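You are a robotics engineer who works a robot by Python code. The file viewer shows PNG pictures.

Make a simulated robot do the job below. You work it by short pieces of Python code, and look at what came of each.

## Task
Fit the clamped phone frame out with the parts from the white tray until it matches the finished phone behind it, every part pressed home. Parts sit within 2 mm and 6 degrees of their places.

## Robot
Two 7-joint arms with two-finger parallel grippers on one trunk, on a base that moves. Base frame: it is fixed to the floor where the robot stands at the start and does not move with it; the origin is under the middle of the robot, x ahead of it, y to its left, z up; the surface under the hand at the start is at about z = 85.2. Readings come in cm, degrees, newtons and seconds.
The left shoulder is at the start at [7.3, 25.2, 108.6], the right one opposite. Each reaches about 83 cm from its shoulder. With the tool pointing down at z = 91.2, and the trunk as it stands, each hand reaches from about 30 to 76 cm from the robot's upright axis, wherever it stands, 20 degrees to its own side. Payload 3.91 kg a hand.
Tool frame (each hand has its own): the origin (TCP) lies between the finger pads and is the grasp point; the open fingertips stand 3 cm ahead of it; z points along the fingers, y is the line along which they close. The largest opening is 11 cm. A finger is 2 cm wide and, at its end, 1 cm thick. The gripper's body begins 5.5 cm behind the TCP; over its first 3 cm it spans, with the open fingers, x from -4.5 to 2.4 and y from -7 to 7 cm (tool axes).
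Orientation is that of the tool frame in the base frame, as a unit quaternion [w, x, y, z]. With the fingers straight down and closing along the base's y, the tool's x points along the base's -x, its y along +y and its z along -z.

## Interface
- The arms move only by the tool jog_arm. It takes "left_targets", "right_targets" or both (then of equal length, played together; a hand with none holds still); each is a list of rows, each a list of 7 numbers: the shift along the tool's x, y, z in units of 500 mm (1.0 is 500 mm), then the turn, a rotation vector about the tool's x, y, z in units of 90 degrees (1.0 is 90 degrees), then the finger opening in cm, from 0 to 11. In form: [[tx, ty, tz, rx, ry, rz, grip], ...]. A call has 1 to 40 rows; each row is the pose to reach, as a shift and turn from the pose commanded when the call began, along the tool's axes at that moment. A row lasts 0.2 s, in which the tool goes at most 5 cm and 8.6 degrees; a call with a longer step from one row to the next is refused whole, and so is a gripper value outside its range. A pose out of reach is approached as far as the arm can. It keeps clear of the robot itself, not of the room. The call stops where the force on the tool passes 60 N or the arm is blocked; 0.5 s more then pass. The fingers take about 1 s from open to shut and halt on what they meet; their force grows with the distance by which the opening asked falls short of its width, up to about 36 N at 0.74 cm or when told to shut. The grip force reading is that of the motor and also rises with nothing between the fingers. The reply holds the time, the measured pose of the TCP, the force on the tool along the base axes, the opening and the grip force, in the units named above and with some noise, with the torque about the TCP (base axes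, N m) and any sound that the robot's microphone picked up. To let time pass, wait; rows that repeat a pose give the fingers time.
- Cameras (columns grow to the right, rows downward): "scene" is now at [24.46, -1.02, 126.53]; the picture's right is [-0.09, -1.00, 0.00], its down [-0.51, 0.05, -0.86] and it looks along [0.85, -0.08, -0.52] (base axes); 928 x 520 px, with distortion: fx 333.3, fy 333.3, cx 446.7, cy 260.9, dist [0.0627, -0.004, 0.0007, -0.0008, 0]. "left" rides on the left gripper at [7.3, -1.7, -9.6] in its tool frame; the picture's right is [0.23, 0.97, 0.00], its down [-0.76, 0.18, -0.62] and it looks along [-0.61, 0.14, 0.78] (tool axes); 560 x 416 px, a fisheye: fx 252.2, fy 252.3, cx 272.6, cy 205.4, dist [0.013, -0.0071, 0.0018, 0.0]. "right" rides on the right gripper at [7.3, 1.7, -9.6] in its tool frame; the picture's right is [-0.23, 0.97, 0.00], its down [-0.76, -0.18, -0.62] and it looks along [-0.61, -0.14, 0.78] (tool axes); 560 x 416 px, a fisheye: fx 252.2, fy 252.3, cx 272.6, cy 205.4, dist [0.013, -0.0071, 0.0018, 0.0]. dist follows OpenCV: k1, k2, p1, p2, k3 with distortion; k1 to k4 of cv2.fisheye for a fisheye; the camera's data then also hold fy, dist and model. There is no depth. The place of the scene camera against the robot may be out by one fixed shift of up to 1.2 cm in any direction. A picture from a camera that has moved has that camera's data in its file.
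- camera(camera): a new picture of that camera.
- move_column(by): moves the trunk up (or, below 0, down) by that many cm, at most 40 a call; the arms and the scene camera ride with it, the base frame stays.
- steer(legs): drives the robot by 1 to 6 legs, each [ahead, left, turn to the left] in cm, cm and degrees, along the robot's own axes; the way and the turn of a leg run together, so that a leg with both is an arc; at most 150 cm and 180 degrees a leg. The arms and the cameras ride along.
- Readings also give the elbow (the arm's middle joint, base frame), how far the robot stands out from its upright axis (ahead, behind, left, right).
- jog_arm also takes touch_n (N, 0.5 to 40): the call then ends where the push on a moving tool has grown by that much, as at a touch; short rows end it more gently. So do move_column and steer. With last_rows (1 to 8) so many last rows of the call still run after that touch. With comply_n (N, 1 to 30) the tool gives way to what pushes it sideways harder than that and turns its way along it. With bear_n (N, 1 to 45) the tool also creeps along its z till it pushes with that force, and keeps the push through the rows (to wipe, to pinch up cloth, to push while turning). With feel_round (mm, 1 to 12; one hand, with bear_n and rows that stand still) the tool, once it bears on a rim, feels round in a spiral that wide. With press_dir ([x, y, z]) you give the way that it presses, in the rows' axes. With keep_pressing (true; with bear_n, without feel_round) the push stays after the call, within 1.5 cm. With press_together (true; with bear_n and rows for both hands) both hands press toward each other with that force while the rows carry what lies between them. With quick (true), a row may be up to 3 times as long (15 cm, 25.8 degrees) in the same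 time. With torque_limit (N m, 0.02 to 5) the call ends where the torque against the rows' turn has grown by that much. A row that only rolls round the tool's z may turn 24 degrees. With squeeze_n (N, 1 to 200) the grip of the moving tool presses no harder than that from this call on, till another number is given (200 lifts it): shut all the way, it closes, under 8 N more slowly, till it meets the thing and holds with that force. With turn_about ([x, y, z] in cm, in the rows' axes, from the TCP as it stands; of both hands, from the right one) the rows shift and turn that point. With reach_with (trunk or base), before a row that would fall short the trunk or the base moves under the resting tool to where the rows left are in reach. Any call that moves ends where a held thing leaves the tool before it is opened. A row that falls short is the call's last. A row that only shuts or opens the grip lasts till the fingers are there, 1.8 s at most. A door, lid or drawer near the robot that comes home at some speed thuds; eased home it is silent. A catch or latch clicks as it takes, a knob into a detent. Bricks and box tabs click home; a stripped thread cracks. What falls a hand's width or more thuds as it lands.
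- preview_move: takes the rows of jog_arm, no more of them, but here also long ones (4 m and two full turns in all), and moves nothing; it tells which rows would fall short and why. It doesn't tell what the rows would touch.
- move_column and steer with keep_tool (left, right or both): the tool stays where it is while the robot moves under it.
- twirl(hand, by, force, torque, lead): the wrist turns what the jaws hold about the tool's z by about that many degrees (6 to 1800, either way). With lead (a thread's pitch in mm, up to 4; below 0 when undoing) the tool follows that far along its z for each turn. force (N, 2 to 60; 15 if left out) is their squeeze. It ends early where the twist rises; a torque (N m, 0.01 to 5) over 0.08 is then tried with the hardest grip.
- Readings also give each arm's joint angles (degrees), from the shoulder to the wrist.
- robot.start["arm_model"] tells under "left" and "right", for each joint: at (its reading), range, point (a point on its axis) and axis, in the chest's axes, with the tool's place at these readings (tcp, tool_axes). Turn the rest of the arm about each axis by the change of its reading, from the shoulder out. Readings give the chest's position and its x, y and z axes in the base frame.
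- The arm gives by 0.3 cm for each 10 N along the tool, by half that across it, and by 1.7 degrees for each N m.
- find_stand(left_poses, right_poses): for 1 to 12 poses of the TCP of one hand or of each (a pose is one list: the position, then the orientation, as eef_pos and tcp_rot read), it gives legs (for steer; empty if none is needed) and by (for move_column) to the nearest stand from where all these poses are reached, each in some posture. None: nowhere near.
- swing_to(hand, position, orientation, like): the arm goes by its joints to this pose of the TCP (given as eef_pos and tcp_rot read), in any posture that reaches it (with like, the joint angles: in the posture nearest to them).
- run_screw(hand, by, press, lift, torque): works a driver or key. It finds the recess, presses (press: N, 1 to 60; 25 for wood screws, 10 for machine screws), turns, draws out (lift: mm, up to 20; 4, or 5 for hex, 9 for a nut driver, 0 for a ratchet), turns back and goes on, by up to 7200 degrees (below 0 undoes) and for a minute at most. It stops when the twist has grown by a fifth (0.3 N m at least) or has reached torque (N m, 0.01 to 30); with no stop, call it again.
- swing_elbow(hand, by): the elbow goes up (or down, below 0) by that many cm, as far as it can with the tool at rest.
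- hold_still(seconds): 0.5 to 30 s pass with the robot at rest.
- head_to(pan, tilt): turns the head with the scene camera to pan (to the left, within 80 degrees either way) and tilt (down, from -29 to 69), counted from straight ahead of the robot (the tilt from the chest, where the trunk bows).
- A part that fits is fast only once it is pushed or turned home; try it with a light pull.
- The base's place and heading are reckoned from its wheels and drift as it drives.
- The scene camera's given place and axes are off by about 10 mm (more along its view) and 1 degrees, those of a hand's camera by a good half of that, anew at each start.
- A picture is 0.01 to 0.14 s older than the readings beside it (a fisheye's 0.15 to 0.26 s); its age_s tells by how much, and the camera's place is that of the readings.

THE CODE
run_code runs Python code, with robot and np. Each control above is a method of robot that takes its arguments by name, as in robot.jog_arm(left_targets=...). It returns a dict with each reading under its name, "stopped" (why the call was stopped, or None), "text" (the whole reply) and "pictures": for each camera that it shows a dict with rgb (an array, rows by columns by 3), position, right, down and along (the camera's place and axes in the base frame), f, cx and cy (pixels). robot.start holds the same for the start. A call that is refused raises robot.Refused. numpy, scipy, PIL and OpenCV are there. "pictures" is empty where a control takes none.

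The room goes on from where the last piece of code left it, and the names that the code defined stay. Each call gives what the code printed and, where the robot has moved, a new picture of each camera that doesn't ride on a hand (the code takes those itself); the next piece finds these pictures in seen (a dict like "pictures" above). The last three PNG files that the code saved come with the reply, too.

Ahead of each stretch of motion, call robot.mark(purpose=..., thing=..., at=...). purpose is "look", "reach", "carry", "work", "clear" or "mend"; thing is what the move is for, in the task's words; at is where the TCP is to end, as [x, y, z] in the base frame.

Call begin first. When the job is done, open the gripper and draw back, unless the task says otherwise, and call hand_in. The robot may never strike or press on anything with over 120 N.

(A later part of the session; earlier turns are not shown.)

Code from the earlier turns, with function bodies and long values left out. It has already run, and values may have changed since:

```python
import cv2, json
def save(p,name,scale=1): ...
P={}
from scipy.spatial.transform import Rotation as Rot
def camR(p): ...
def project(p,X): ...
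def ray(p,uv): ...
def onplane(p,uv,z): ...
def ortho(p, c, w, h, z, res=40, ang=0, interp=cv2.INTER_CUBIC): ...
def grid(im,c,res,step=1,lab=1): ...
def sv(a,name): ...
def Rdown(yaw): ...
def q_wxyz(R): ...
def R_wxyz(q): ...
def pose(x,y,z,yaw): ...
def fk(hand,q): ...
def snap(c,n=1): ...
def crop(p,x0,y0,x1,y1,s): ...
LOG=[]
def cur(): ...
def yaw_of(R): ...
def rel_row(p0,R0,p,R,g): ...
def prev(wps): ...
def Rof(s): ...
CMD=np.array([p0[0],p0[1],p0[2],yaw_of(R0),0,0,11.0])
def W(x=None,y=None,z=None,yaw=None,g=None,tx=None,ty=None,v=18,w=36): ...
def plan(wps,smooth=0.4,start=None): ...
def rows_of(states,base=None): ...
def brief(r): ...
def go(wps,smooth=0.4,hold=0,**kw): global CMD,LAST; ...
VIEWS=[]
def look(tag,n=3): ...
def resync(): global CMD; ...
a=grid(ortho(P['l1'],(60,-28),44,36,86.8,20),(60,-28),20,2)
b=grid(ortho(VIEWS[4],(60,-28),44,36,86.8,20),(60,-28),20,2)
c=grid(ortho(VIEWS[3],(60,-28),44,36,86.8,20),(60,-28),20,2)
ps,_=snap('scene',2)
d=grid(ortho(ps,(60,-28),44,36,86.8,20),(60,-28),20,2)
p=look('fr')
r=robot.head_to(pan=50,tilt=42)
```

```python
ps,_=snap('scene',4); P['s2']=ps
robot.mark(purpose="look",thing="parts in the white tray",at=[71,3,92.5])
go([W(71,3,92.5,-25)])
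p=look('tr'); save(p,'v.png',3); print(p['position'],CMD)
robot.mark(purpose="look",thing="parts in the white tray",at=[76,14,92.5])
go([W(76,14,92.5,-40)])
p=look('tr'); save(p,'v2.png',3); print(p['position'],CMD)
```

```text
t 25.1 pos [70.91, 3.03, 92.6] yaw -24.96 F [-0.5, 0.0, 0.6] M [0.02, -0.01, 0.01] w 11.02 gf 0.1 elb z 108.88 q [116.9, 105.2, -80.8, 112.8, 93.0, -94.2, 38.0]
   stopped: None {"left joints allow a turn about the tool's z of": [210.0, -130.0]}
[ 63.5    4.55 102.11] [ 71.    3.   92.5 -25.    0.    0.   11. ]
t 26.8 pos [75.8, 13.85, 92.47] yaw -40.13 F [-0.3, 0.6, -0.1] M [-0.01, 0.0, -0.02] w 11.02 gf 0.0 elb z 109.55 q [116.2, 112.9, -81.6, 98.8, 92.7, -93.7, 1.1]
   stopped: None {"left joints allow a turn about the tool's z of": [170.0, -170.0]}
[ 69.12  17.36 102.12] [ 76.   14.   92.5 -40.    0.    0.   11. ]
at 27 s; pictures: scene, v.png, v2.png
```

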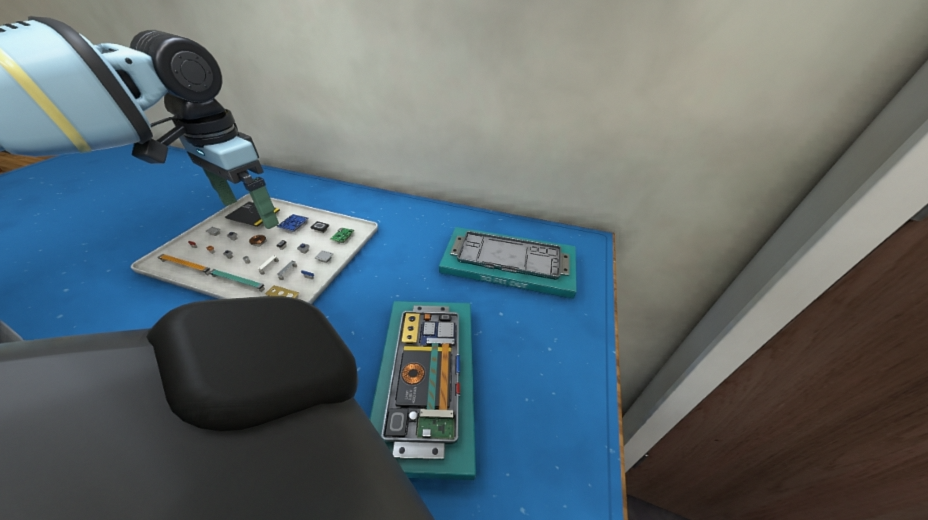

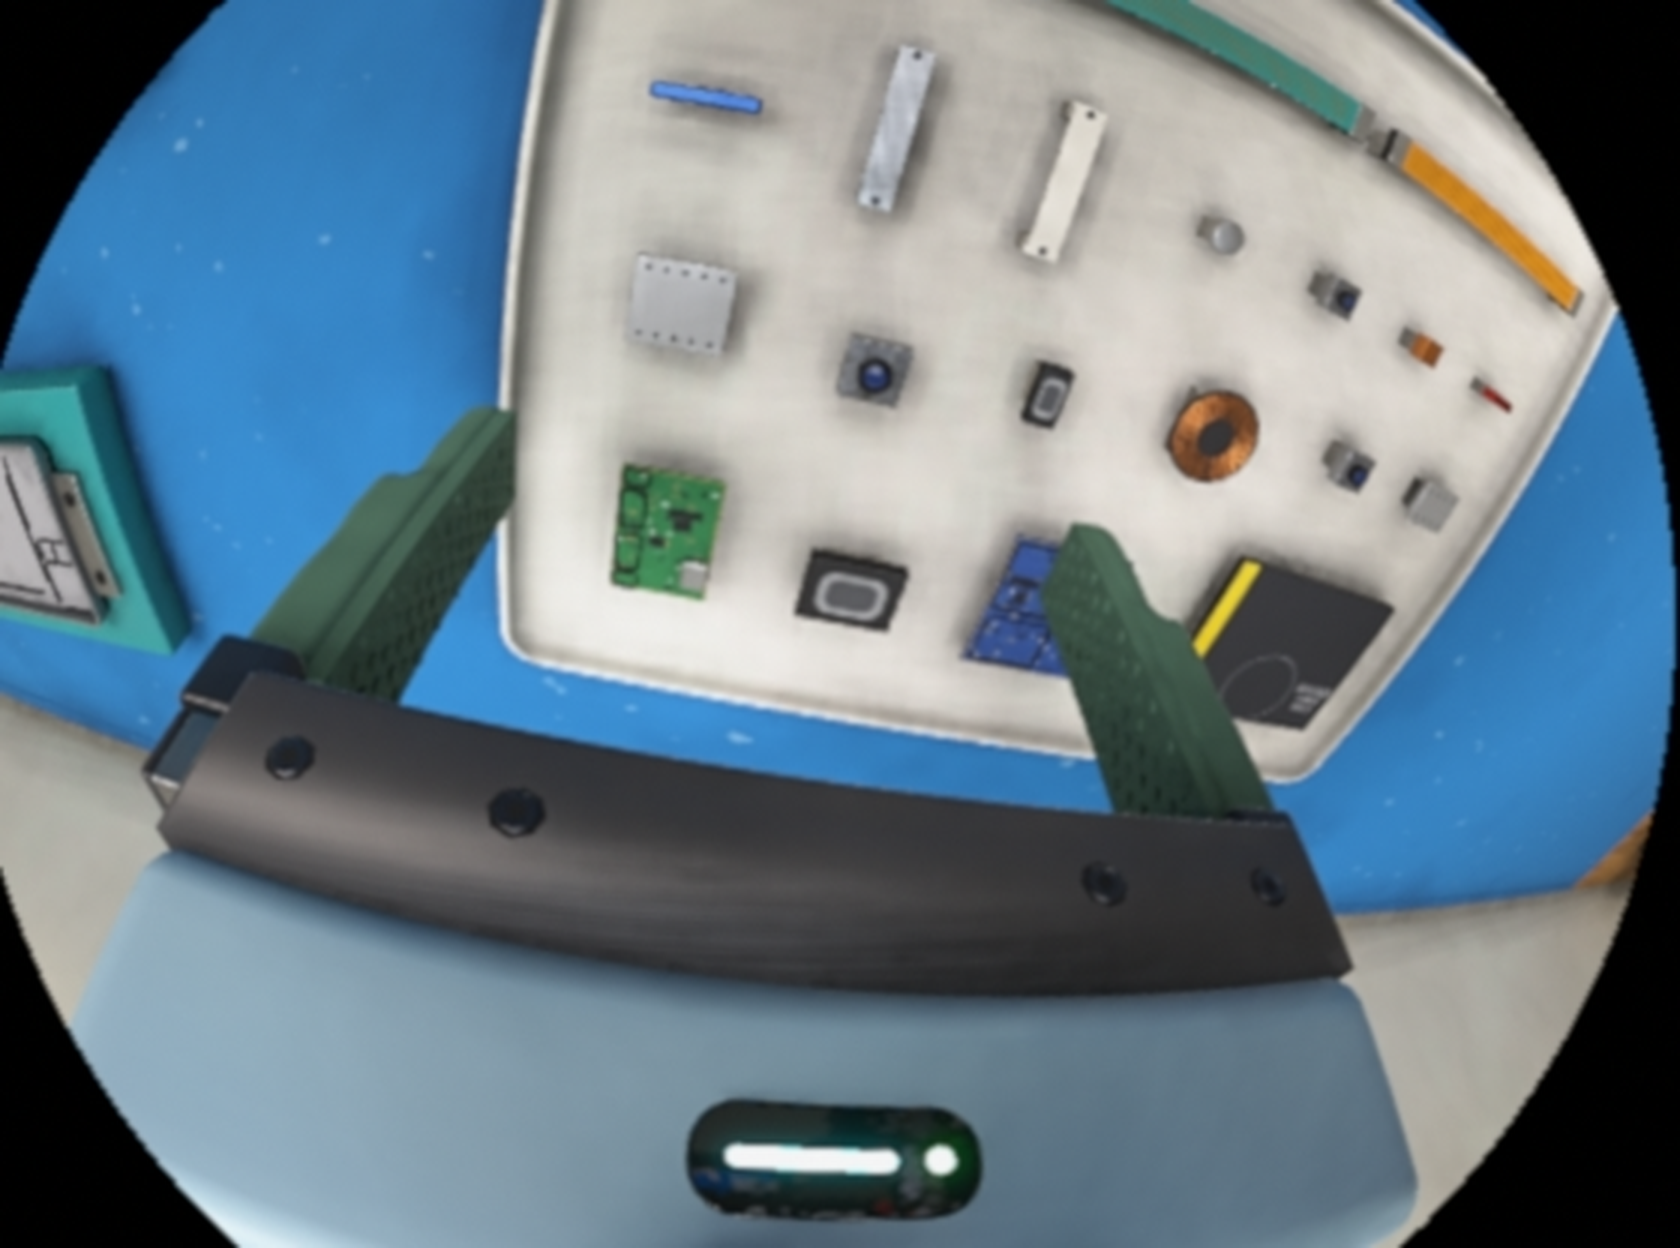

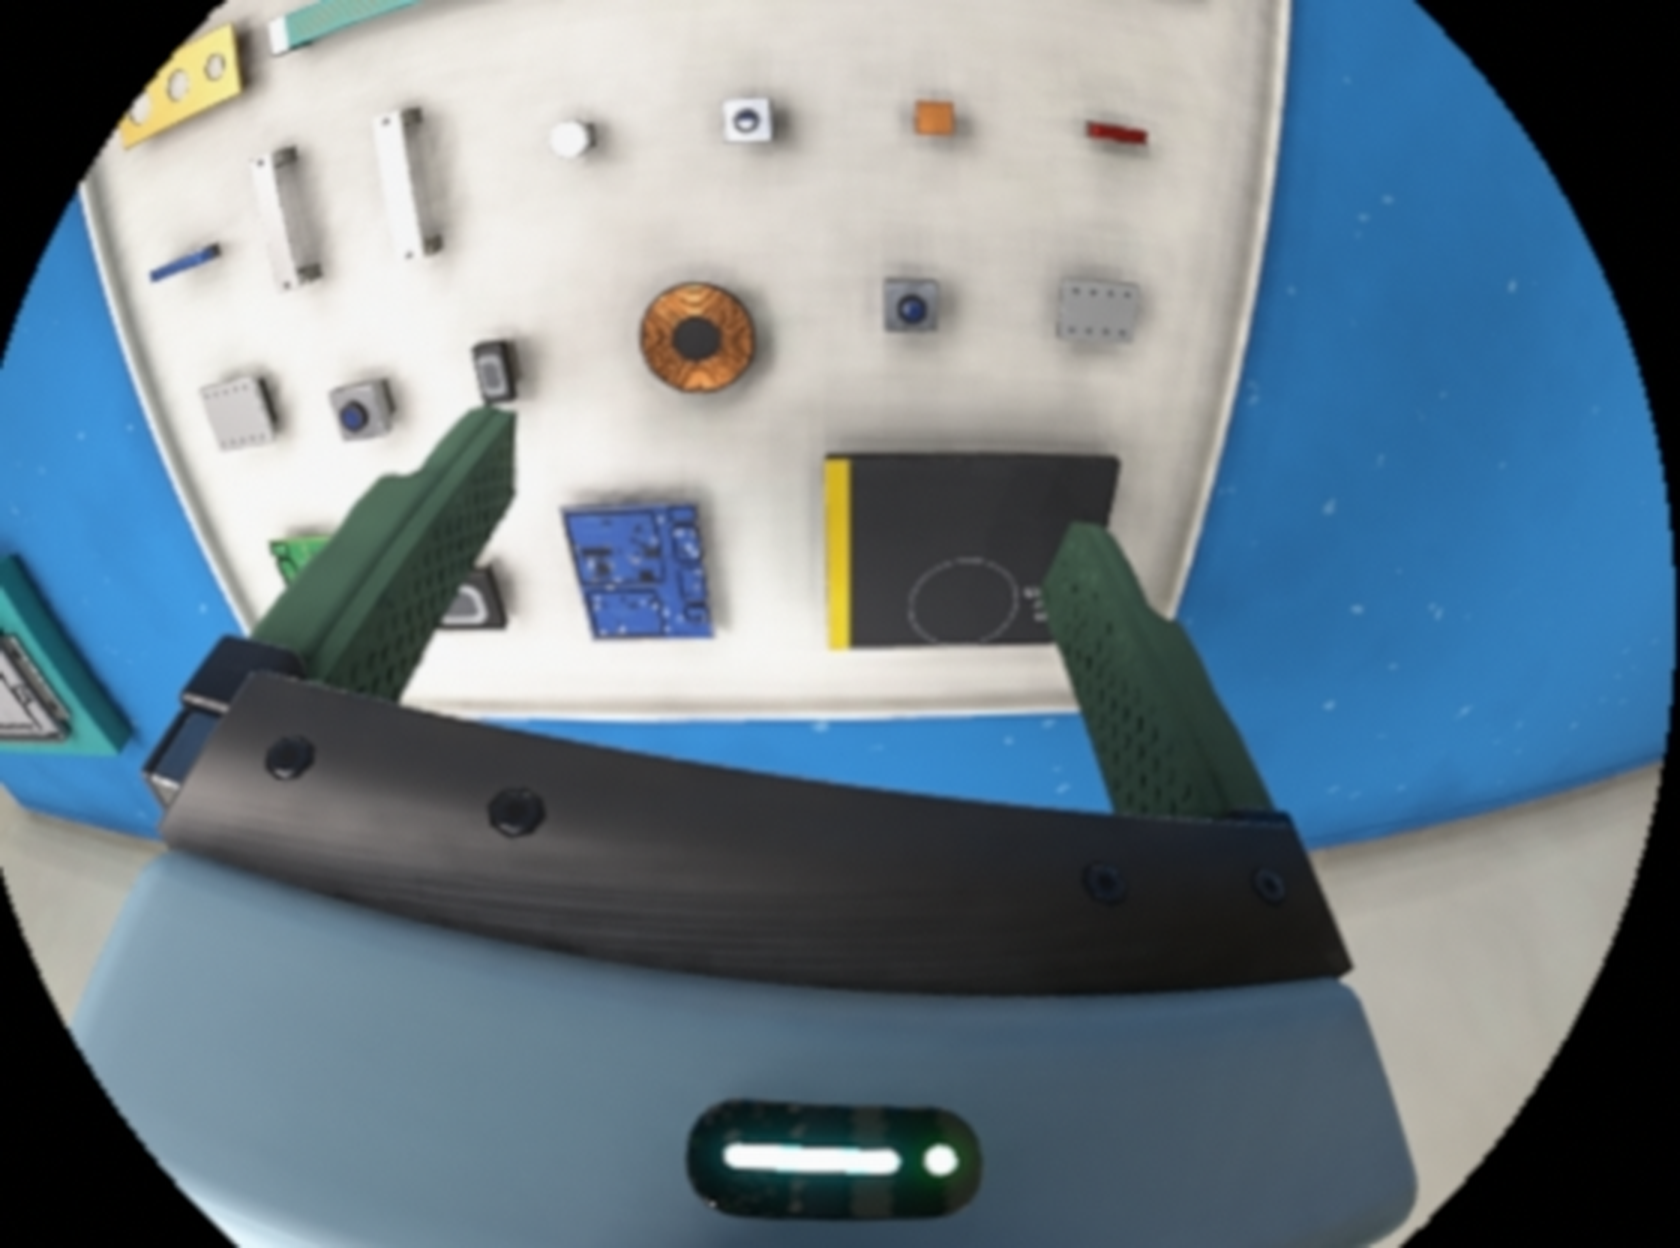

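```python
np.set_printoptions(precision=3,suppress=True,linewidth=160)
for p in VIEWS:
    Rt=R_wxyz(p['rot']); 
    c=Rt.inv().apply(p['position']-p['eef']); Rc=Rt.inv()*Rot.from_matrix(camR(p))
    Rt2=Rof(p['cmd']); c2=Rt2.inv().apply(p['position']-p['cmd'][:3]); Rc2=Rt2.inv()*Rot.from_matrix(camR(p))
    pf,Rf,_,_=fk('left',p['q']); A=np.array(p['chest'][1]).T; pf=np.array(p['chest'][0])+A@pf; 
    print(p['id'],c,Rc.as_rotvec(degrees=True),'|',c2,Rc2.as_rotvec(degrees=True),'|',pf-p['eef'])
```

```text
0 [ 7.389 -1.578 -9.495] [-32.553 -25.805  73.771] | [  7.574  -2.171 -11.01 ] [-32.107 -26.441  75.841] | [-0.144 -0.002 -0.131]
1 [ 7.154 -1.709 -9.55 ] [-32.521 -25.85   73.753] | [ 7.255 -1.686 -9.54 ] [-32.553 -25.784  73.566] | [-0.096 -0.048 -0.234]
2 [ 7.289 -1.731 -9.66 ] [-32.662 -25.846  73.71 ] | [ 7.178 -1.882 -9.58 ] [-32.542 -25.592  73.739] | [-0.062  0.05   0.08 ]
3 [ 7.273 -1.63  -9.551] [-32.571 -25.828  73.931] | [ 7.242 -1.64  -9.53 ] [-32.217 -26.013  73.901] | [-0.078 -0.091  0.042]
4 [ 7.203 -1.85  -9.479] [-32.572 -25.824  73.715] | [ 7.199 -1.951 -9.39 ] [-32.191 -25.899  73.763] | [-0.105 -0.078  0.077]
5 [ 7.203 -1.663 -9.739] [-32.534 -25.822  73.78 ] | [ 7.259 -1.817 -9.56 ] [-32.622 -25.56   73.76 ] | [ 0.06  -0.033 -0.019]
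6 [ 7.209 -1.712 -9.825] [-32.545 -25.927  73.82 ] | [ 7.375 -1.695 -9.57 ] [-32.65  -25.983  73.726] | [ 0.06  -0.091  0.222]
7 [ 7.337 -1.763 -9.525] [-32.533 -25.765  73.625] | [ 7.452 -1.765 -9.61 ] [-32.557 -25.919  73.528] | [ 0.194  0.047 -0.06 ]
8 [ 7.381 -1.647 -9.637] [-32.406 -25.785  73.736] | [ 7.43  -1.848 -9.62 ] [-32.216 -25.864  73.837] | [ 0.237  0.119 -0.007]
at 27 s; pictures: none, as the robot has not moved
```

```python
import scipy.ndimage as ndi
from scipy.sparse import lil_matrix
c0=np.array([7.28,-1.70,-9.60])
Rc0=Rot.concatenate([R_wxyz(p['rot']).inv()*Rot.from_matrix(camR(p)) for p in VIEWS]).mean()
print(Rc0.as_matrix().T)
def tool_given(p):
    Rt=Rot.from_matrix(camR(p))*Rc0.inv(); return p['position']-Rt.apply(c0),Rt
HE=np.zeros(6)  # dpos (tool), drot (deg, tool axes)
def mkcam(p,tp,Rt,he=None):
    he=HE if he is None else he
    Rm=(Rt*Rot.from_rotvec(he[3:6],degrees=True)*Rc0).as_matrix()
    q=dict(p); q['position']=tp+Rt.apply(c0+he[:3]); q['right'],q['down'],q['along']=Rm.T; q['tp']=tp; q['Rt']=Rt
    return q
def cal(p,d=None,he=None):
    tp,Rt=tool_given(p)
    d=p.get('d',np.zeros(6)) if d is None else d
    return mkcam(p,tp+d[:3],Rot.from_rotvec(d[3:],degrees=True)*Rt,he)
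def gray(p): return cv2.cvtColor(p['rgb'],cv2.COLOR_RGB2GRAY).astype(np.float32)
def blob(p,uv,sign=-1,s=2.0,rad=3):
    g=gray(p); L=sign*(ndi.gaussian_filter(g,s)-ndi.gaussian_filter(g,s*1.6))
    x,y=int(round(uv[0])),int(round(uv[1])); w=L[y-rad:y+rad+1,x-rad:x+rad+1]
    i,j=np.unravel_index(w.argmax(),w.shape); y+=i-rad; x+=j-rad
    dx=0.5*(L[y,x-1]-L[y,x+1])/(L[y,x-1]-2*L[y,x]+L[y,x+1]); dy=0.5*(L[y-1,x]-L[y+1,x])/(L[y-1,x]-2*L[y,x]+L[y+1,x])
    return np.array([x+dx,y+dy])
man={'pbA':{0:(701,47),2:(302,483)},'pbB':{0:(842,38),2:(277,378)},
 'ptA':{0:(754,641),1:(742,467),2:(935,516),3:(680,317),4:(250,62)},'ptB':{0:(852,639),1:(873,435),2:(959,400),3:(542,314)},
 'ftA':{4:(739,601),5:(597,438),6:(323,277)},'ftB':{4:(850,606),5:(691,532),6:(332,402)},
 'fbA':{6:(1091,404),7:(70,498)},'fbB':{5:(1334,129),6:(1042,522),7:(101,578)}}
TR={}
for k,v in man.items():
    TR[k]={i:blob(VIEWS[i],(np.array(uv)+0.5)/3-0.5,-1,1.8,2) for i,uv in v.items()}
def tri(cams,uvs):
    A=np.zeros((3,3));b=np.zeros(3)
    for c,uv in zip(cams,uvs):
        d=ray(c,uv)[0]; M=np.eye(3)-np.outer(d,d); A+=M; b+=M@c['position']
    return np.linalg.solve(A,b)
def ba(TR,sp=0.05,sr=0.08,planar=(),verbose=True,fixhe=False):
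    global HE,ZT
    keys=list(TR); vids=sorted({i for k in keys for i in TR[k]}); vi={v:n for n,v in enumerate(vids)}
    cams={i:cal(VIEWS[i]) for i in vids}
    X0=np.array([tri([cams[i] for i in TR[k]],list(TR[k].values())) for k in keys])
    isp=np.array([k in planar for k in keys])
    zt0=np.median(X0[isp,2]) if isp.any() else 85.2
    for n,k in enumerate(keys):
        if isp[n]:
            X0[n]=np.mean([onplane(cams[i],uv,zt0)[0] for i,uv in TR[k].items()],0)
    ob={i:([n for n,k in enumerate(keys) if i in TR[k]],np.array([TR[k][i] for k in keys if i in TR[k]])) for i in vids}
    nv=len(vids); he0=HE.copy()
    x0=np.r_[HE,zt0,np.concatenate([VIEWS[i].get('d',np.zeros(6)) for i in vids]),X0.ravel()]
    def f(x):
        he=x[:6]; D=x[7:7+6*nv].reshape(-1,6); X=x[7+6*nv:].reshape(-1,3); out=[]
        for i in vids:
            out.append(((project(cal(VIEWS[i],D[vi[i]],he),X[ob[i][0]])-ob[i][1])/0.3).ravel())
        out.append((D/np.r_[[sp]*3,[sr]*3]).ravel()); 
        out.append((he-he0)/1e-4 if fixhe else np.r_[he[:2]/0.6,(he[2]-he0[2])/0.001,he[3:]/0.8])
        out.append(np.where(isp,(X[:,2]-x[6])/0.003,0))
        return np.concatenate(out)
    m=len(f(x0)); S=lil_matrix((m,len(x0)),dtype=int); r=0
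    for i in vids:
        for n in ob[i][0]:
            S[r:r+2,:6]=1; S[r:r+2,7+6*vi[i]:13+6*vi[i]]=1; S[r:r+2,7+6*nv+3*n:10+6*nv+3*n]=1; r+=2
    nobs=r
    for j in range(6*nv): S[r,7+j]=1; r+=1
    for j in range(6): S[r,j]=1; r+=1
    for n in range(len(keys)): S[r,6]=1; S[r,9+6*nv+3*n]=1; r+=1
    from scipy.optimize._numdiff import approx_derivative, group_columns
    S=S.tocsr(); gc=group_columns(S); x=x0.copy()
    for it in range(12):
        res=f(x); J=approx_derivative(f,x,method='2-point',abs_step=1e-5,sparsity=(S,gc)).toarray()
        w=np.ones(m); e=np.hypot(res[:nobs:2],res[1:nobs:2]); sc=max(2.0,np.median(e)*2) ; w[:nobs]=np.repeat(1/np.sqrt(1+(e/sc)**2),2)
        Jw=J*w[:,None]; H=Jw.T@Jw+1e-6*np.eye(len(x)); dx=-np.linalg.solve(H,Jw.T@(res*w)); x=x+dx
        if np.abs(dx).max()<2e-4: break
    res=f(x); cov=np.linalg.inv(H); HE=x[:6].copy(); ZT=x[6]
    D=x[7:7+6*nv].reshape(-1,6); X=x[7+6*nv:].reshape(-1,3)
    for i in vids: VIEWS[i]['d']=D[vi[i]].copy()
    E={}; r=0
    for i in vids:
        for n in ob[i][0]: E[(keys[n],i)]=0.3*np.hypot(res[r],res[r+1]); r+=2
    if verbose:
        print('HE',HE,'sd',np.sqrt(np.diag(cov))[:6],'ZT',ZT,'med err',np.median(list(E.values())),'n',len(E))
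        for i in vids: print('  view',i,len(ob[i][0]),D[vi[i]],'err %.2f'%np.median([E[(keys[n],i)] for n in ob[i][0]]))
    return dict(zip(keys,X)),E
PT,E=ba(TR)
for k in PT: print(k,PT[k])
```

```text
[[ 0.227  0.974  0.   ]
 [-0.761  0.178 -0.624]
 [-0.608  0.142  0.782]]
HE [ 0.466  0.353  0.    -0.836 -0.866  0.026] sd [0.101 0.098 0.001 0.26  0.268 0.15 ] ZT 85.2 med err 0.09510855000204559 n 24
  view 0 4 [-0.005 -0.032  0.011 -0.017 -0.002 -0.022] err 0.07
  view 1 2 [-0.004 -0.022  0.004 -0.006  0.001 -0.003] err 0.05
  view 2 4 [ 0.043  0.023 -0.018  0.009 -0.011  0.017] err 0.05
  view 3 2 [-0.059  0.058  0.031  0.022  0.014  0.016] err 0.11
  view 4 3 [ 0.046 -0.062 -0.007 -0.043 -0.022  0.008] err 0.15
  view 5 3 [ 0.016  0.08  -0.022  0.039 -0.012 -0.014] err 0.09
  view 6 4 [-0.039 -0.045  0.004 -0.029  0.01  -0.005] err 0.21
  view 7 2 [ 0.001  0.    -0.003  0.004  0.001  0.001] err 0.01
pbA [ 35.737 -15.26   87.007]
pbB [ 36.144 -12.037  86.952]
ptA [ 53.448 -17.52   87.135]
ptB [ 53.872 -14.302  87.082]
ftA [ 59.496 -36.855  87.32 ]
ftB [ 62.498 -37.908  87.403]
fbA [ 57.555 -22.69   97.079]
fbB [ 68.613 -21.186  87.102]
at 27 s; pictures: none, as the robot has not moved
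```

```python
print(TR['fbA'])
def blob(p,uv,sign=-1,s=2.0,rad=3):
    g=gray(p); L=sign*(ndi.gaussian_filter(g,s)-ndi.gaussian_filter(g,s*1.6))
    x,y=int(round(uv[0])),int(round(uv[1])); w=L[y-rad:y+rad+1,x-rad:x+rad+1]
    i,j=np.unravel_index(w.argmax(),w.shape); y+=i-rad; x+=j-rad
    dx=0.5*(L[y,x-1]-L[y,x+1])/(L[y,x-1]-2*L[y,x]+L[y,x+1]); dy=0.5*(L[y-1,x]-L[y+1,x])/(L[y-1,x]-2*L[y,x]+L[y+1,x])
    if abs(dx)>0.7 or abs(dy)>0.7: return None
    return np.array([x+dx,y+dy])
def specks(p):
    rgb=p['rgb'].astype(np.float32); R_=rgb[...,0]
    sm=ndi.median_filter(p['rgb'],size=(11,11,1)).astype(np.float32)
    blue=(sm[...,2]>sm[...,0]*2.0)&(sm[...,2]>sm[...,1]*1.25)&(sm[...,2]>110)
    blue=ndi.binary_erosion(blue,iterations=7)
    L=ndi.gaussian_filter(R_,1.3)-ndi.gaussian_filter(R_,3.0)
    mx=(L==ndi.maximum_filter(L,7))&(L>2.5)&blue
    out=[]
    for y,x in zip(*np.nonzero(mx)):
        if x<6 or y<6 or x>553 or y>409: continue
        w=np.clip(L[y-4:y+5,x-4:x+5]-0.35*L[y,x],0,None); jj,ii=np.meshgrid(np.arange(-4,5),np.arange(-4,5))
        out.append((x+(w*jj).sum()/w.sum(),y+(w*ii).sum()/w.sum(),L[y,x]))
    return np.array(out).reshape(-1,3)
for p in VIEWS: p['sp']=specks(p)
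def speck_tracks(zt,tol,vs=None):
    items=[]
    for p in (vs or VIEWS):
        if 'sp' not in p: p['sp']=specks(p)
        if not len(p['sp']): continue
        c=cal(p); X=onplane(c,p['sp'][:,:2],zt)
        for s,x in zip(p['sp'],X):
            if np.linalg.norm(x-c['position'])<32: items.append((p['id'],s[:2],x[:2],s[2]))
    XY=np.array([i[2] for i in items]); used=np.zeros(len(items),bool); T={}
    for n in np.argsort([-i[3] for i in items]):
        if used[n]: continue
        near=np.nonzero((np.linalg.norm(XY-XY[n],axis=1)<tol)&~used)[0]
        m=XY[near].mean(0); near=np.nonzero((np.linalg.norm(XY-m,axis=1)<tol)&~used)[0]
        ids=[items[k][0] for k in near]; used[near]=True; used[n]=True
        if len(set(ids))==len(ids) and len(ids)>=2: T['s%d'%n]={items[k][0]:items[k][1] for k in near}
    return T
TR['fbA'][7]=(np.array([70,498])+0.5)/3-0.5; TR['fbA'][6]=blob(VIEWS[6],(363.3,134.3),-1,1.8,3); print(TR['fbA'])
for zt in np.arange(84.4,86.01,0.2): 
    T=speck_tracks(zt,0.25); print(round(zt,1),len(T),sum(len(v) for v in T.values()))
```

```text
{6: array([363.002, 134.663]), 7: array([-93.298, 166.747])}
{6: array([363.002, 134.663]), 7: array([ 23.   , 165.667])}
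84.4 29 61
84.6 38 89
84.8 49 126
85.0 56 143
85.2 51 119
85.4 43 93
85.6 39 85
85.8 23 49
86.0 16 34
at 27 s; pictures: none, as the robot has not moved
```

```python
T=speck_tracks(85.0,0.3); PT,E=ba({**TR,**T},planar=set(T))
T=speck_tracks(ZT,0.2); PT,E=ba({**TR,**T},planar=set(T))
for k in TR: print(k,PT[k],[round(E[(k,i)],2) for i in TR[k]])
```

```text
HE [ 0.153  0.531  0.    -0.3   -0.186  0.242] sd [0.033 0.03  0.001 0.051 0.06  0.08 ] ZT 84.98429556404106 med err 0.13047025078888153 n 182
  view 0 26 [ 0.071 -0.019  0.062  0.02  -0.041 -0.003] err 0.10
  view 1 39 [-0.055 -0.025 -0.066  0.038 -0.012 -0.179] err 0.08
  view 2 30 [ 0.049  0.014 -0.002  0.024  0.02   0.085] err 0.10
  view 3 30 [-0.083  0.09  -0.037 -0.016 -0.017  0.216] err 0.13
  view 4 17 [ 0.095 -0.1    0.087 -0.047  0.094  0.007] err 0.31
  view 5 12 [-0.     0.121 -0.024  0.038 -0.047  0.025] err 0.14
  view 6 17 [-0.055 -0.094 -0.023 -0.029  0.042 -0.175] err 0.21
  view 7 10 [-0.025  0.004  0.019 -0.024  0.025  0.023] err 0.23
  view 8 1 [ 0.003  0.01  -0.015  0.018 -0.01  -0.003] err 0.07
HE [ 0.143  0.55   0.    -0.257 -0.159  0.298] sd [0.032 0.029 0.001 0.047 0.058 0.079] ZT 84.98093339431492 med err 0.1318749646014211 n 193
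  view 0 26 [ 0.078 -0.012  0.063  0.043 -0.055  0.004] err 0.10
  view 1 39 [-0.049 -0.024 -0.07   0.059 -0.028 -0.168] err 0.10
  view 2 30 [ 0.06   0.02  -0.005  0.008  0.014  0.089] err 0.11
  view 3 35 [-0.078  0.091 -0.052 -0.018 -0.006  0.242] err 0.13
  view 4 16 [ 0.086 -0.11   0.087 -0.068  0.083 -0.02 ] err 0.24
  view 5 12 [-0.009  0.114 -0.023  0.023 -0.036  0.013] err 0.18
  view 6 21 [-0.046 -0.104 -0.035 -0.053  0.07  -0.225] err 0.23
  view 7 13 [-0.039  0.015  0.046 -0.043  0.07   0.068] err 0.35
  view 8 1 [-0.003  0.009 -0.012  0.014 -0.006 -0.008] err 0.06
pbA [ 35.914 -15.234  87.227] [np.float64(0.06), np.float64(0.08)]
pbB [ 36.338 -12.045  87.234] [np.float64(0.02), np.float64(0.02)]
ptA [ 53.374 -17.514  87.224] [np.float64(0.03), np.float64(0.09), np.float64(0.01), np.float64(0.17), np.float64(0.35)]
ptB [ 53.798 -14.341  87.205] [np.float64(0.07), np.float64(0.11), np.float64(0.06), np.float64(0.12)]
ftA [ 59.522 -36.792  87.499] [np.float64(0.06), np.float64(0.06), np.float64(0.04)]
ftB [ 62.473 -37.832  87.565] [np.float64(0.26), np.float64(0.08), np.float64(0.36)]
fbA [ 65.506 -20.289  87.178] [np.float64(0.23), np.float64(0.76)]
fbB [ 68.638 -21.361  87.12 ] [np.float64(0.18), np.float64(0.19), np.float64(0.03)]
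at 27 s; pictures: none, as the robot has not moved
```

```python
TR2={k:v for k,v in TR.items() if k[0]=='p'}
T=speck_tracks(ZT,0.2); PT,E=ba({**TR2,**T},planar=set(T),sp=0.1,sr=0.25)
T=speck_tracks(ZT,0.15); PT,E=ba({**TR2,**T},planar=set(T),sp=0.1,sr=0.25)
for k in TR:
    ids=list(TR[k]); X=tri([cal(VIEWS[i]) for i in ids],[TR[k][i] for i in ids]); print(k,X,[ (i,onplane(cal(VIEWS[i]),TR[k][i],87.22)[0,:2]) for i in ids])
for p in VIEWS:
    c=cal(p); pf,Rf,_,_=fk('left',p['q']); A=np.array(p['chest'][1]).T; pf=np.array(p['chest'][0])+A@pf
    print(p['id'],'pic',p['d'][:3],'eef',c['tp']-p['eef'],'cmd',c['tp']-p['cmd'][:3],'fk',c['tp']-pf,'| rot pic',p['d'][3:],'cmd',(c['Rt']*Rof(p['cmd']).inv()).as_rotvec(degrees=True))
```

```text
HE [ 0.131  0.532  0.    -0.245 -0.151  0.276] sd [0.057 0.055 0.001 0.1   0.107 0.164] ZT 85.00862893488622 med err 0.10472645061570415 n 188
  view 0 26 [ 0.083 -0.016  0.051  0.081 -0.088  0.084] err 0.11
  view 1 39 [-0.052 -0.001 -0.079  0.045 -0.062 -0.11 ] err 0.09
  view 2 30 [ 0.072  0.01  -0.011 -0.013  0.024  0.182] err 0.10
  view 3 35 [-0.099  0.094 -0.055 -0.095 -0.066  0.344] err 0.09
  view 4 14 [ 0.117 -0.095  0.141 -0.1    0.06  -0.056] err 0.13
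  view 5 9 [-0.033  0.107 -0.052 -0.034 -0.094 -0.205] err 0.18
  view 6 20 [-0.026 -0.124 -0.068 -0.06   0.158 -0.582] err 0.10
  view 7 14 [-0.066  0.029  0.069 -0.138  0.118  0.285] err 0.09
  view 8 1 [ 0.004 -0.004  0.005 -0.014  0.003  0.017] err 0.01
HE [ 0.132  0.532 -0.    -0.244 -0.149  0.274] sd [0.057 0.055 0.001 0.1   0.107 0.164] ZT 85.00833301630604 med err 0.09951331868163493 n 187
  view 0 27 [ 0.081 -0.016  0.051  0.079 -0.103  0.084] err 0.11
  view 1 39 [-0.051 -0.001 -0.079  0.045 -0.061 -0.11 ] err 0.09
  view 2 30 [ 0.073  0.009 -0.012 -0.015  0.027  0.182] err 0.10
  view 3 35 [-0.099  0.095 -0.056 -0.095 -0.064  0.344] err 0.09
  view 4 14 [ 0.117 -0.095  0.141 -0.1    0.06  -0.056] err 0.13
  view 5 9 [-0.032  0.107 -0.054 -0.035 -0.093 -0.206] err 0.18
  view 6 19 [-0.027 -0.124 -0.072 -0.06   0.145 -0.58 ] err 0.10
  view 7 13 [-0.066  0.029  0.076 -0.125  0.149  0.286] err 0.08
  view 8 1 [ 0.004 -0.005  0.006 -0.017  0.005  0.015] err 0.01
pbA [ 35.931 -15.263  87.254] [(0, array([ 35.93 , -15.272])), (2, array([ 35.899, -15.275]))]
pbB [ 36.348 -12.081  87.259] [(0, array([ 36.346, -12.081])), (2, array([ 36.313, -12.09 ]))]
ptA [ 53.363 -17.502  87.246] [(0, array([ 53.383, -17.514])), (1, array([ 53.374, -17.504])), (2, array([ 53.368, -17.521])), (3, array([ 53.361, -17.487])), (4, array([ 53.34 , -17.499]))]
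ptB [ 53.777 -14.336  87.231] [(0, array([ 53.781, -14.347])), (1, array([ 53.775, -14.341])), (2, array([ 53.786, -14.339])), (3, array([ 53.775, -14.318]))]
ftA [ 59.484 -36.851  87.409] [(4, array([ 59.416, -37.001])), (5, array([ 59.477, -36.947])), (6, array([ 59.496, -36.984]))]
ftB [ 62.45  -37.929  87.446] [(4, array([ 62.404, -38.147])), (5, array([ 62.489, -38.062])), (6, array([ 62.505, -38.076]))]
fbA [ 65.517 -20.356  87.217] [(6, array([ 65.537, -20.357])), (7, array([ 65.498, -20.336]))]
fbB [ 68.667 -21.43   87.131] [(5, array([ 68.576, -21.457])), (6, array([ 68.579, -21.471])), (7, array([ 68.699, -21.327]))]
0 pic [ 0.081 -0.016  0.051] eef [ 0.025  0.142 -0.055] cmd [-0.415 -0.628  1.445] fk [0.17  0.144 0.075] | rot pic [ 0.079 -0.103  0.084] cmd [ 0.125  0.016 -2.065]
1 pic [-0.051 -0.001 -0.079] eef [ 0.045 -0.084 -0.13 ] cmd [-0.015  0.016 -0.14 ] fk [ 0.141 -0.036  0.105] | rot pic [ 0.045 -0.061 -0.11 ] cmd [ 0.019 -0.047  0.084]
2 pic [ 0.073  0.009 -0.012] eef [0.058 0.009 0.061] cmd [-0.092 -0.021 -0.049] fk [ 0.12  -0.041 -0.019] | rot pic [-0.015  0.027  0.182] cmd [ 0.115 -0.121  0.278]
3 pic [-0.099  0.095 -0.056] eef [-0.125  0.038 -0.104] cmd [-0.125  0.118 -0.144] fk [-0.047  0.129 -0.146] | rot pic [-0.095 -0.064  0.344] cmd [ 0.162 -0.213  0.129]
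4 pic [ 0.117 -0.095  0.141] eef [-0.046 -0.091  0.023] cmd [-0.176  0.009 -0.097] fk [ 0.059 -0.013 -0.055] | rot pic [-0.1    0.06  -0.056] cmd [ 0.177  0.234 -0.109]
5 pic [-0.032  0.107 -0.054] eef [0.027 0.048 0.083] cmd [-0.103  0.088 -0.107] fk [-0.033  0.081  0.102] | rot pic [-0.035 -0.093 -0.206] cmd [ 0.164 -0.221 -0.113]
6 pic [-0.027 -0.124 -0.072] eef [ 0.042 -0.18   0.16 ] cmd [-0.088 -0.1   -0.08 ] fk [-0.018 -0.089 -0.063] | rot pic [-0.06   0.145 -0.58 ] cmd [-0.131 -0.015 -0.59 ]
7 pic [-0.066  0.029  0.076] eef [-0.145  0.014 -0.003] cmd [-0.235  0.044  0.097] fk [-0.339 -0.033  0.057] | rot pic [-0.125  0.149  0.286] cmd [-0.265  0.097  0.472]
8 pic [ 0.004 -0.005  0.006] eef [-0.061  0.104  0.027] cmd [-0.261 -0.046 -0.003] fk [-0.298 -0.015  0.034] | rot pic [-0.017  0.005  0.015] cmd [-0.083  0.288 -0.093]
at 27 s; pictures: none, as the robot has not moved
```

```python
def ortho_xy(c,w,h,res,ang,i,j):
    W=int(w*res);H=int(h*res); a=np.radians(ang); dx=-(np.asarray(i)-H/2)/res; dy=-(np.asarray(j)-W/2)/res
    return np.stack([c[0]+dx*np.cos(a)-dy*np.sin(a),c[1]+dx*np.sin(a)+dy*np.cos(a)],-1)
def handmask(p):
    # True where the picture shows the room (not hand, not black border)
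    m=np.zeros((416,560),np.uint8); cv2.circle(m,(273,205),278,1,-1)
    cv2.fillPoly(m,[np.array([(0,200),(60,205),(85,218),(200,243),(300,260),(432,265),(440,300),(560,330),(560,416),(0,416)],np.int32)],0)
    c=mkcam(p,np.zeros(3),Rot.identity()); w=p['width']/2
    for s in (-1,1):
        pts=[(x,s*(w+y),z) for x in (-1.25,1.25) for y,z in ((-0.25,3.25),(1.2,3.25),(2.0,0.5),(2.2,-5.5),(-0.25,-5.5))]
        cv2.fillConvexPoly(m,cv2.convexHull(project(c,np.array(pts)).astype(np.int32)),0)
    return m
def match_patch(ca,cb,X,hw=0.55,sr=0.25,res=24):
    A=ortho(ca,X[:2],2*hw,2*hw,X[2],res).astype(np.float32); B=ortho(cb,X[:2],2*hw+2*int(sr*res)/res+1e-6,2*hw+2*int(sr*res)/res+1e-6,X[2],res).astype(np.float32)
    M=cv2.matchTemplate(B,A,cv2.TM_CCOEFF_NORMED); i,j=np.unravel_index(M.argmax(),M.shape)
    if i in (0,M.shape[0]-1) or j in (0,M.shape[1]-1): return None,0
    g=np.array([M[i+1,j]-M[i-1,j],M[i,j+1]-M[i,j-1]])/2
    Hh=np.array([[M[i+1,j]-2*M[i,j]+M[i-1,j],(M[i+1,j+1]-M[i+1,j-1]-M[i-1,j+1]+M[i-1,j-1])/4],[0,M[i,j+1]-2*M[i,j]+M[i,j-1]]]); Hh[1,0]=Hh[0,1]
    if np.linalg.eigvalsh(Hh).max()>-0.006: return None,0
    d=-np.linalg.solve(Hh,g)
    if np.abs(d).max()>1: return None,0
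    di=i+d[0]-(M.shape[0]-1)/2; dj=j+d[1]-(M.shape[1]-1)/2
    return np.array([X[0]-di/res,X[1]-dj/res,X[2]]),M[i,j]
def vis(c,X,hw=0.7):
    if 'mask' not in VIEWS[c['id']]: VIEWS[c['id']]['mask']=handmask(VIEWS[c['id']])
    m=VIEWS[c['id']]['mask']
    uv=project(c,X+np.array([[hw,hw,0],[-hw,hw,0],[hw,-hw,0],[-hw,-hw,0],[0,0,0]])).round().astype(int)
    if uv.min()<1 or uv[:,0].max()>558 or uv[:,1].max()>414: return False
    v=X-c['position']
    return m[uv[:,1],uv[:,0]].all() and -v[2]/np.linalg.norm(v)>0.55
def auto_tracks(name,ids,c,w,h,z,ang,n=60,thr=0.85,md=0.7,sr=0.3):
    cams={i:cal(VIEWS[i]) for i in ids}; T={}; have=[]
    for i in ids:
        O=cv2.cvtColor(ortho(cams[i],c,w,h,z,20,ang),cv2.COLOR_RGB2GRAY)
        pts=cv2.goodFeaturesToTrack(O,n,0.02,md*20,blockSize=7)
        if pts is None: continue
        for (j_,i_) in pts[:,0]:
            X=np.r_[ortho_xy(c,w,h,20,ang,i_,j_),z]
            if any(np.linalg.norm(X-Y)<md for Y in have) or not vis(cams[i],X): continue
            t={i:project(cams[i],X)}
            for k in ids:
                if k==i or not vis(cams[k],X): continue
                Y,s=match_patch(cams[i],cams[k],X,sr=sr)
                if s>thr: t[k]=project(cams[k],Y)
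            if len(t)>=2: T['%s%d'%(name,len(T))]=t; have.append(X)
    return T
FC=np.array([64.04,-29.15]); FA=-110.0; PC=np.array([44.85,-14.8]); PA=-7.4
Tf=auto_tracks('F',[4,5,6],FC,6.6,15.5,86.9,FA)
Tp=auto_tracks('P',[0,1,2,3],PC,6.6,15.5,87.4,PA)
Tt=auto_tracks('T',[7,8],(72,10),30,22,86.2,-25,n=120,sr=0.5)
print(len(Tf),len(Tp),len(Tt))
T=speck_tracks(ZT,0.2); ALL={**TR,**T,**Tf,**Tp,**Tt}
PT,E=ba(ALL,planar=set(T),sp=0.1,sr=0.25)
for k in TR: print(k,PT[k])
print('F z',np.sort([PT[k][2] for k in Tf]))
print('P z',np.sort([PT[k][2] for k in Tp]))
print('T z',np.sort([PT[k][2] for k in Tt]))
```

```text
32 42 11
HE [ 0.116  0.462  0.    -0.243 -0.148  0.128] sd [0.053 0.05  0.001 0.095 0.099 0.152] ZT 85.06001834951836 med err 0.10261776125703082 n 418
  view 0 67 [ 0.06   0.004  0.051  0.075 -0.053  0.222] err 0.11
  view 1 68 [-0.095  0.055 -0.072  0.026 -0.075  0.022] err 0.10
  view 2 64 [ 0.06  -0.011 -0.006 -0.042  0.058  0.3  ] err 0.10
  view 3 50 [-0.157  0.058 -0.044 -0.121 -0.004  0.494] err 0.11
  view 4 44 [ 0.145  0.002  0.194 -0.201 -0.028  0.145] err 0.10
  view 5 40 [ 0.005  0.098 -0.101 -0.015 -0.05  -0.545] err 0.09
  view 6 46 [-0.008 -0.144 -0.113  0.009  0.129 -0.889] err 0.08
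  view 7 26 [ 0.019 -0.104  0.008 -0.276  0.161 -0.002] err 0.11
  view 8 13 [-0.03   0.041  0.082  0.053  0.099  0.229] err 0.16
pbA [ 35.901 -15.336  87.306]
pbB [ 36.301 -12.158  87.308]
ptA [ 53.295 -17.48   87.298]
ptB [ 53.694 -14.321  87.278]
ftA [ 59.468 -36.855  87.388]
ftB [ 62.44  -37.99   87.345]
fbA [ 65.526 -20.447  87.265]
fbB [ 68.615 -21.529  87.184]
F z [87.071 87.091 87.101 87.122 87.142 87.156 87.163 87.168 87.168 87.169 87.174 87.177 87.179 87.181 87.182 87.183 87.184 87.189 87.206 87.209 87.211 87.212
 87.216 87.225 87.228 87.23  87.238 87.245 87.246 87.247 87.253 87.301]
P z [87.165 87.205 87.372 87.391 87.409 87.453 87.454 87.463 87.474 87.477 87.484 87.502 87.51  87.52  87.525 87.549 87.555 87.556 87.574 87.582 87.582 87.584
 87.589 87.595 87.596 87.605 87.611 87.623 87.637 87.645 87.652 87.66  87.661 87.668 87.67  87.678 87.683 87.686 87.687 87.702 87.717 87.725]
T z [85.26  85.867 86.03  86.123 86.152 86.204 86.208 86.275 86.31  86.317 86.537]
at 27 s; pictures: none, as the robot has not moved
```

```python
def drop(T,i,pref=('F','f')):
    o={}
    for k,v in T.items():
        v={a:b for a,b in v.items() if not (a==i and k[0] in pref)}
        if len(v)>=2: o[k]=v
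    return o
PT,E=ba(drop(ALL,4),planar=set(T),sp=0.1,sr=0.25)
print(sorted([(round(e,2),k) for k,e in E.items() if e>0.6])[::-1][:20])
for i in (4,5,6,7):
    print(i,[(k,PT[k][:2].round(1).tolist(),sorted(T[k])) for k in T if i in T[k] and k in PT])
```

```text
HE [ 0.115  0.48   0.    -0.22  -0.132  0.161] sd [0.054 0.052 0.001 0.096 0.101 0.154] ZT 85.05662661940173 med err 0.10481299448709264 n 374
  view 0 67 [ 0.068  0.004  0.055  0.094 -0.081  0.2  ] err 0.11
  view 1 68 [-0.088  0.05  -0.068  0.037 -0.104 -0.001] err 0.10
  view 2 64 [ 0.063 -0.002 -0.002 -0.06   0.038  0.278] err 0.10
  view 3 50 [-0.145  0.071 -0.041 -0.133  0.015  0.47 ] err 0.12
  view 4 15 [ 0.145 -0.031  0.163 -0.104  0.04   0.085] err 0.12
  view 5 29 [-0.004  0.098 -0.093 -0.004 -0.06  -0.482] err 0.08
  view 6 42 [-0.013 -0.136 -0.101 -0.012  0.141 -0.838] err 0.08
  view 7 26 [ 0.011 -0.098  0.007 -0.262  0.157  0.017] err 0.12
  view 8 13 [-0.037  0.045  0.079  0.06   0.096  0.243] err 0.15
[(np.float64(0.92), ('s111', 2)), (np.float64(0.9), ('s130', 4)), (np.float64(0.87), ('fbB', 7)), (np.float64(0.84), ('s190', 0)), (np.float64(0.76), ('P31', 2)), (np.float64(0.67), ('s190', 6)), (np.float64(0.67), ('T10', 7)), (np.float64(0.65), ('P36', 3))]
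4 [('s154', [53.5, -25.9], [0, 2, 3, 4]), ('s127', [51.9, -27.9], [0, 2, 3, 4]), ('s122', [55.9, -21.9], [2, 3, 4]), ('s38', [41.0, -26.1], [0, 1, 2, 3, 4]), ('s47', [41.5, -29.4], [0, 1, 4]), ('s130', [50.7, -22.4], [1, 3, 4]), ('s177', [52.4, -37.9], [3, 4, 5]), ('s49', [43.9, -28.8], [0, 1, 4]), ('s209', [70.7, -37.2], [4, 5, 6]), ('s168', [53.7, -33.3], [3, 4, 5]), ('s190', [59.0, -21.8], [0, 1, 3, 4, 6]), ('s51', [46.7, -26.7], [1, 2, 3, 4]), ('s111', [49.2, -27.8], [1, 2, 3, 4]), ('s119', [56.5, -20.6], [3, 4])]
5 [('s181', [76.7, -30.6], [5, 6]), ('s164', [48.7, -32.2], [1, 3, 5]), ('s177', [52.4, -37.9], [3, 4, 5]), ('s209', [70.7, -37.2], [4, 5, 6]), ('s213', [79.6, -20.6], [5, 6]), ('s180', [74.9, -27.2], [5, 6]), ('s175', [74.9, -20.8], [5, 6]), ('s168', [53.7, -33.3], [3, 4, 5]), ('s187', [55.9, -31.7], [5, 6])]
6 [('s218', [58.2, -11.0], [6, 7]), ('s196', [61.6, -15.2], [6, 7]), ('s194', [59.4, -15.6], [6, 7]), ('s219', [62.8, -7.4], [6, 7, 8]), ('s181', [76.7, -30.6], [5, 6]), ('s208', [70.8, -8.4], [6, 8]), ('s222', [64.3, -4.7], [6, 7]), ('s197', [62.0, -11.2], [6, 7]), ('s217', [58.0, -10.0], [6, 7]), ('s205', [69.2, -16.7], [6, 7]), ('s209', [70.7, -37.2], [4, 5, 6]), ('s202', [66.8, -15.4], [6, 7]), ('s213', [79.6, -20.6], [5, 6]), ('s180', [74.9, -27.2], [5, 6]), ('s175', [74.9, -20.8], [5, 6]), ('s195', [60.8, -12.4], [6, 7]), ('s206', [70.1, -16.2], [6, 7]), ('s190', [59.0, -21.8], [0, 1, 3, 4, 6]), ('s203', [67.0, -12.6], [6, 7]), ('s228', [70.3, -14.6], [6, 7]), ('s187', [55.9, -31.7], [5, 6])]
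7 [('s218', [58.2, -11.0], [6, 7]), ('s196', [61.6, -15.2], [6, 7]), ('s194', [59.4, -15.6], [6, 7]), ('s219', [62.8, -7.4], [6, 7, 8]), ('s222', [64.3, -4.7], [6, 7]), ('s197', [62.0, -11.2], [6, 7]), ('s217', [58.0, -10.0], [6, 7]), ('s205', [69.2, -16.7], [6, 7]), ('s202', [66.8, -15.4], [6, 7]), ('s195', [60.8, -12.4], [6, 7]), ('s206', [70.1, -16.2], [6, 7]), ('s203', [67.0, -12.6], [6, 7]), ('s228', [70.3, -14.6], [6, 7])]
at 27 s; pictures: none, as the robot has not moved
```

```python
PT,E=ba(ALL,planar=set(T),sp=0.1,sr=0.3,verbose=False); print(HE,ZT)
def zoom(p,x0,y0,x1,y1,s,pts=(),lines=(),gam=1.0):
    im=p['rgb'][y0:y1,x0:x1]
    if gam!=1: im=(255*(im/255.)**gam).astype(np.uint8)
    im=cv2.resize(im,None,fx=s,fy=s,interpolation=cv2.INTER_CUBIC).copy()
    tf=lambda u:tuple(((np.array(u)-[x0,y0]+0.5)*s*16-8).round().astype(int))
    for u in pts: cv2.circle(im,tf(u),2*16,(255,0,0),-1,cv2.LINE_AA,4)
    for L in lines:
        col=(255,0,255)
        if isinstance(L,tuple): L,col=L
        for a,b in zip(L[:-1],L[1:]): cv2.line(im,tf(a),tf(b),col,1,cv2.LINE_AA,4)
    return im
def toolcam(p): return mkcam(p,np.zeros(3),Rot.identity())
def fingerlines(p,w=None,zt=3.0,hw=1.0,th=1.0,x0=0,y0=0):
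    c=toolcam(p); w=(p['width'] if w is None else w)/2; Ls=[]
    for s in (-1,1):
        Ls.append(project(c,np.array([(hw,s*w,-1),(hw,s*w,zt),(-hw,s*w,zt),(-hw,s*w,-1)])+[x0,y0,0]))
        Ls.append(project(c,np.array([(hw,s*w,zt),(hw,s*(w+th),zt),(hw,s*(w+th),zt-2)])+[x0,y0,0]))
    return Ls
p=VIEWS[7]; q=VIEWS[3]
a=zoom(VIEWS[5],115,120,195,200,10,lines=fingerlines(p),gam=0.7); b=zoom(q,325,160,405,240,10,lines=fingerlines(p),gam=0.7)
sv(np.hstack([a,b]),'cmp.png')
```

```text
[ 0.112  0.46   0.    -0.241 -0.144  0.114] 85.0660821355492
at 27 s; pictures: cmp.png
```

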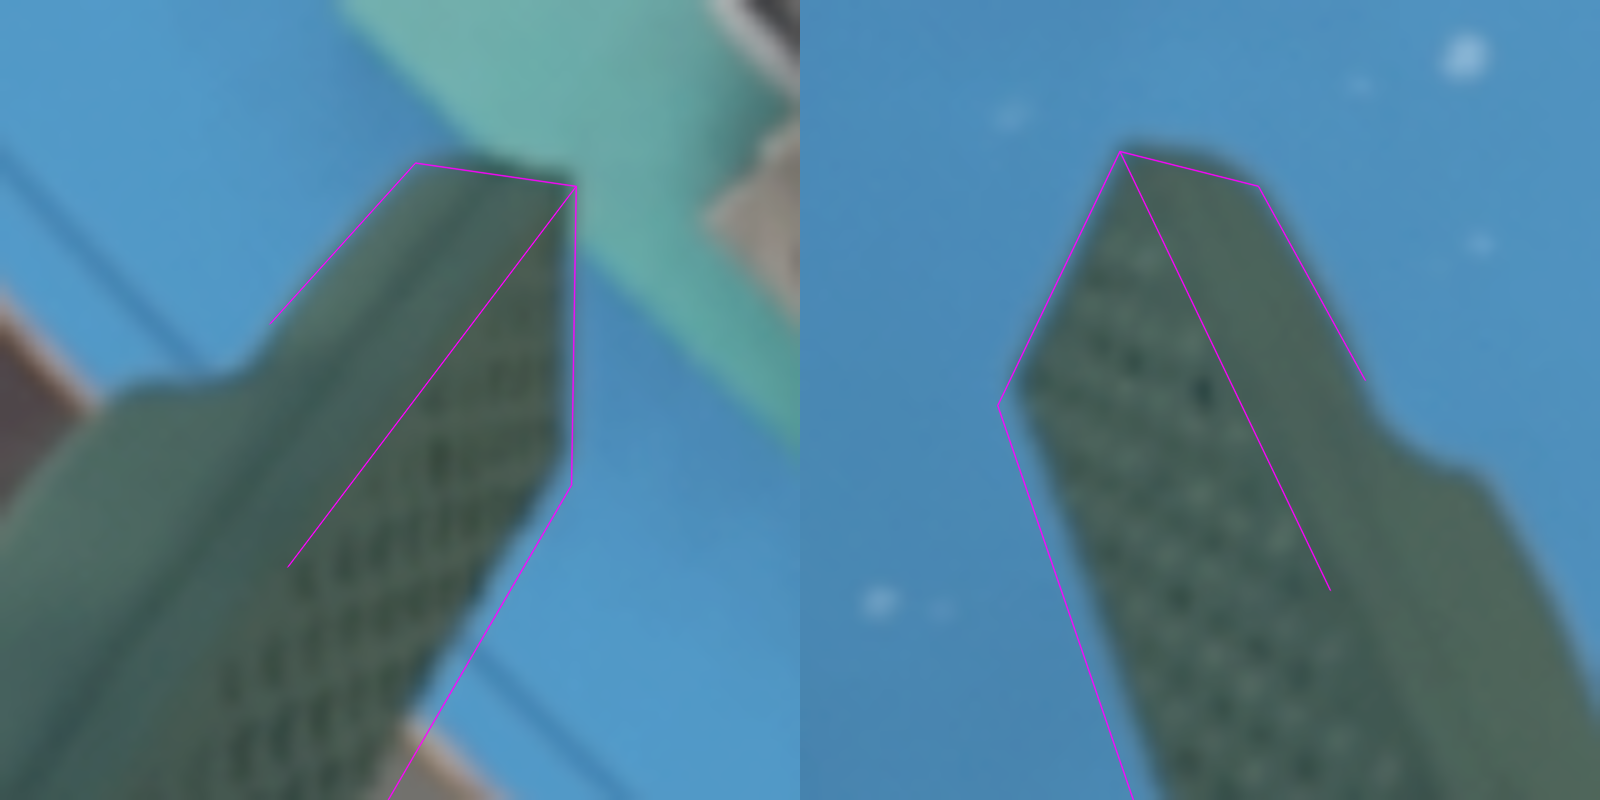

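```python
def frame_from(pre):
    S=np.array([PT[pre+k] for k in ('bA','bB','tA','tB')]); c=S.mean(0); d=S[2:].mean(0)-S[:2].mean(0)
    return np.array([c[0],c[1],c[2],np.degrees(np.arctan2(d[1],d[0]))])
PH=frame_from('p'); FR=frame_from('f'); print(PH,FR)
def l2w(F,X):
    X=np.asarray(X,float); return Rot.from_euler('z',F[3],degrees=True).apply(X.reshape(-1,3)).reshape(X.shape)+F[:3]
def w2l(F,X):
    X=np.asarray(X,float); return Rot.from_euler('z',-F[3],degrees=True).apply(X.reshape(-1,3)-F[:3]).reshape(X.shape)
def lortho(c,F,cx,cy,w,h,z,res,g=1.0,gam=1.0,polys=()):
    cw=l2w(F,[cx,cy,z]); im=ortho(c,cw[:2],w,h,cw[2],res,F[3]).copy()
    if gam!=1: im=(255*(im/255.)**gam).astype(np.uint8)
    if g: im=grid(im,(cx,cy),res,g)
    H,W_=im.shape[:2]
    for L in polys:
        col=(255,0,0)
        if isinstance(L,tuple): L,col=L
        Xw=l2w(F,L); t=(cw[2]-c['position'][2])/(Xw[:,2]-c['position'][2]); Xl=w2l(F,c['position']+(Xw-c['position'])*t[:,None])
        pts=np.stack([W_/2-(Xl[:,1]-cy)*res,H/2-(Xl[:,0]-cx)*res],1)
        cv2.polylines(im,[(pts*16).round().astype(np.int32)],False,col,1,cv2.LINE_AA,4)
    return im
ims=[lortho(cal(VIEWS[i]),PH,5.2,0,8.4,6.8,0.3,100,gam=0.8) for i in range(4)]
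for i in range(4): print(i,w2l(PH,cal(VIEWS[i])['position']))
sv(np.vstack([np.hstack(ims[:2]),np.hstack(ims[2:])]),'cmp.png')
```

```text
[ 44.798 -14.83   87.302  -7.023] [  64.014  -29.205   87.299 -110.425]
0 [-7.214  0.926 18.751]
1 [ 1.082  2.246 16.157]
2 [ 4.812  7.886 16.267]
3 [13.568 -4.163 16.185]
at 27 s; pictures: cmp.png
```

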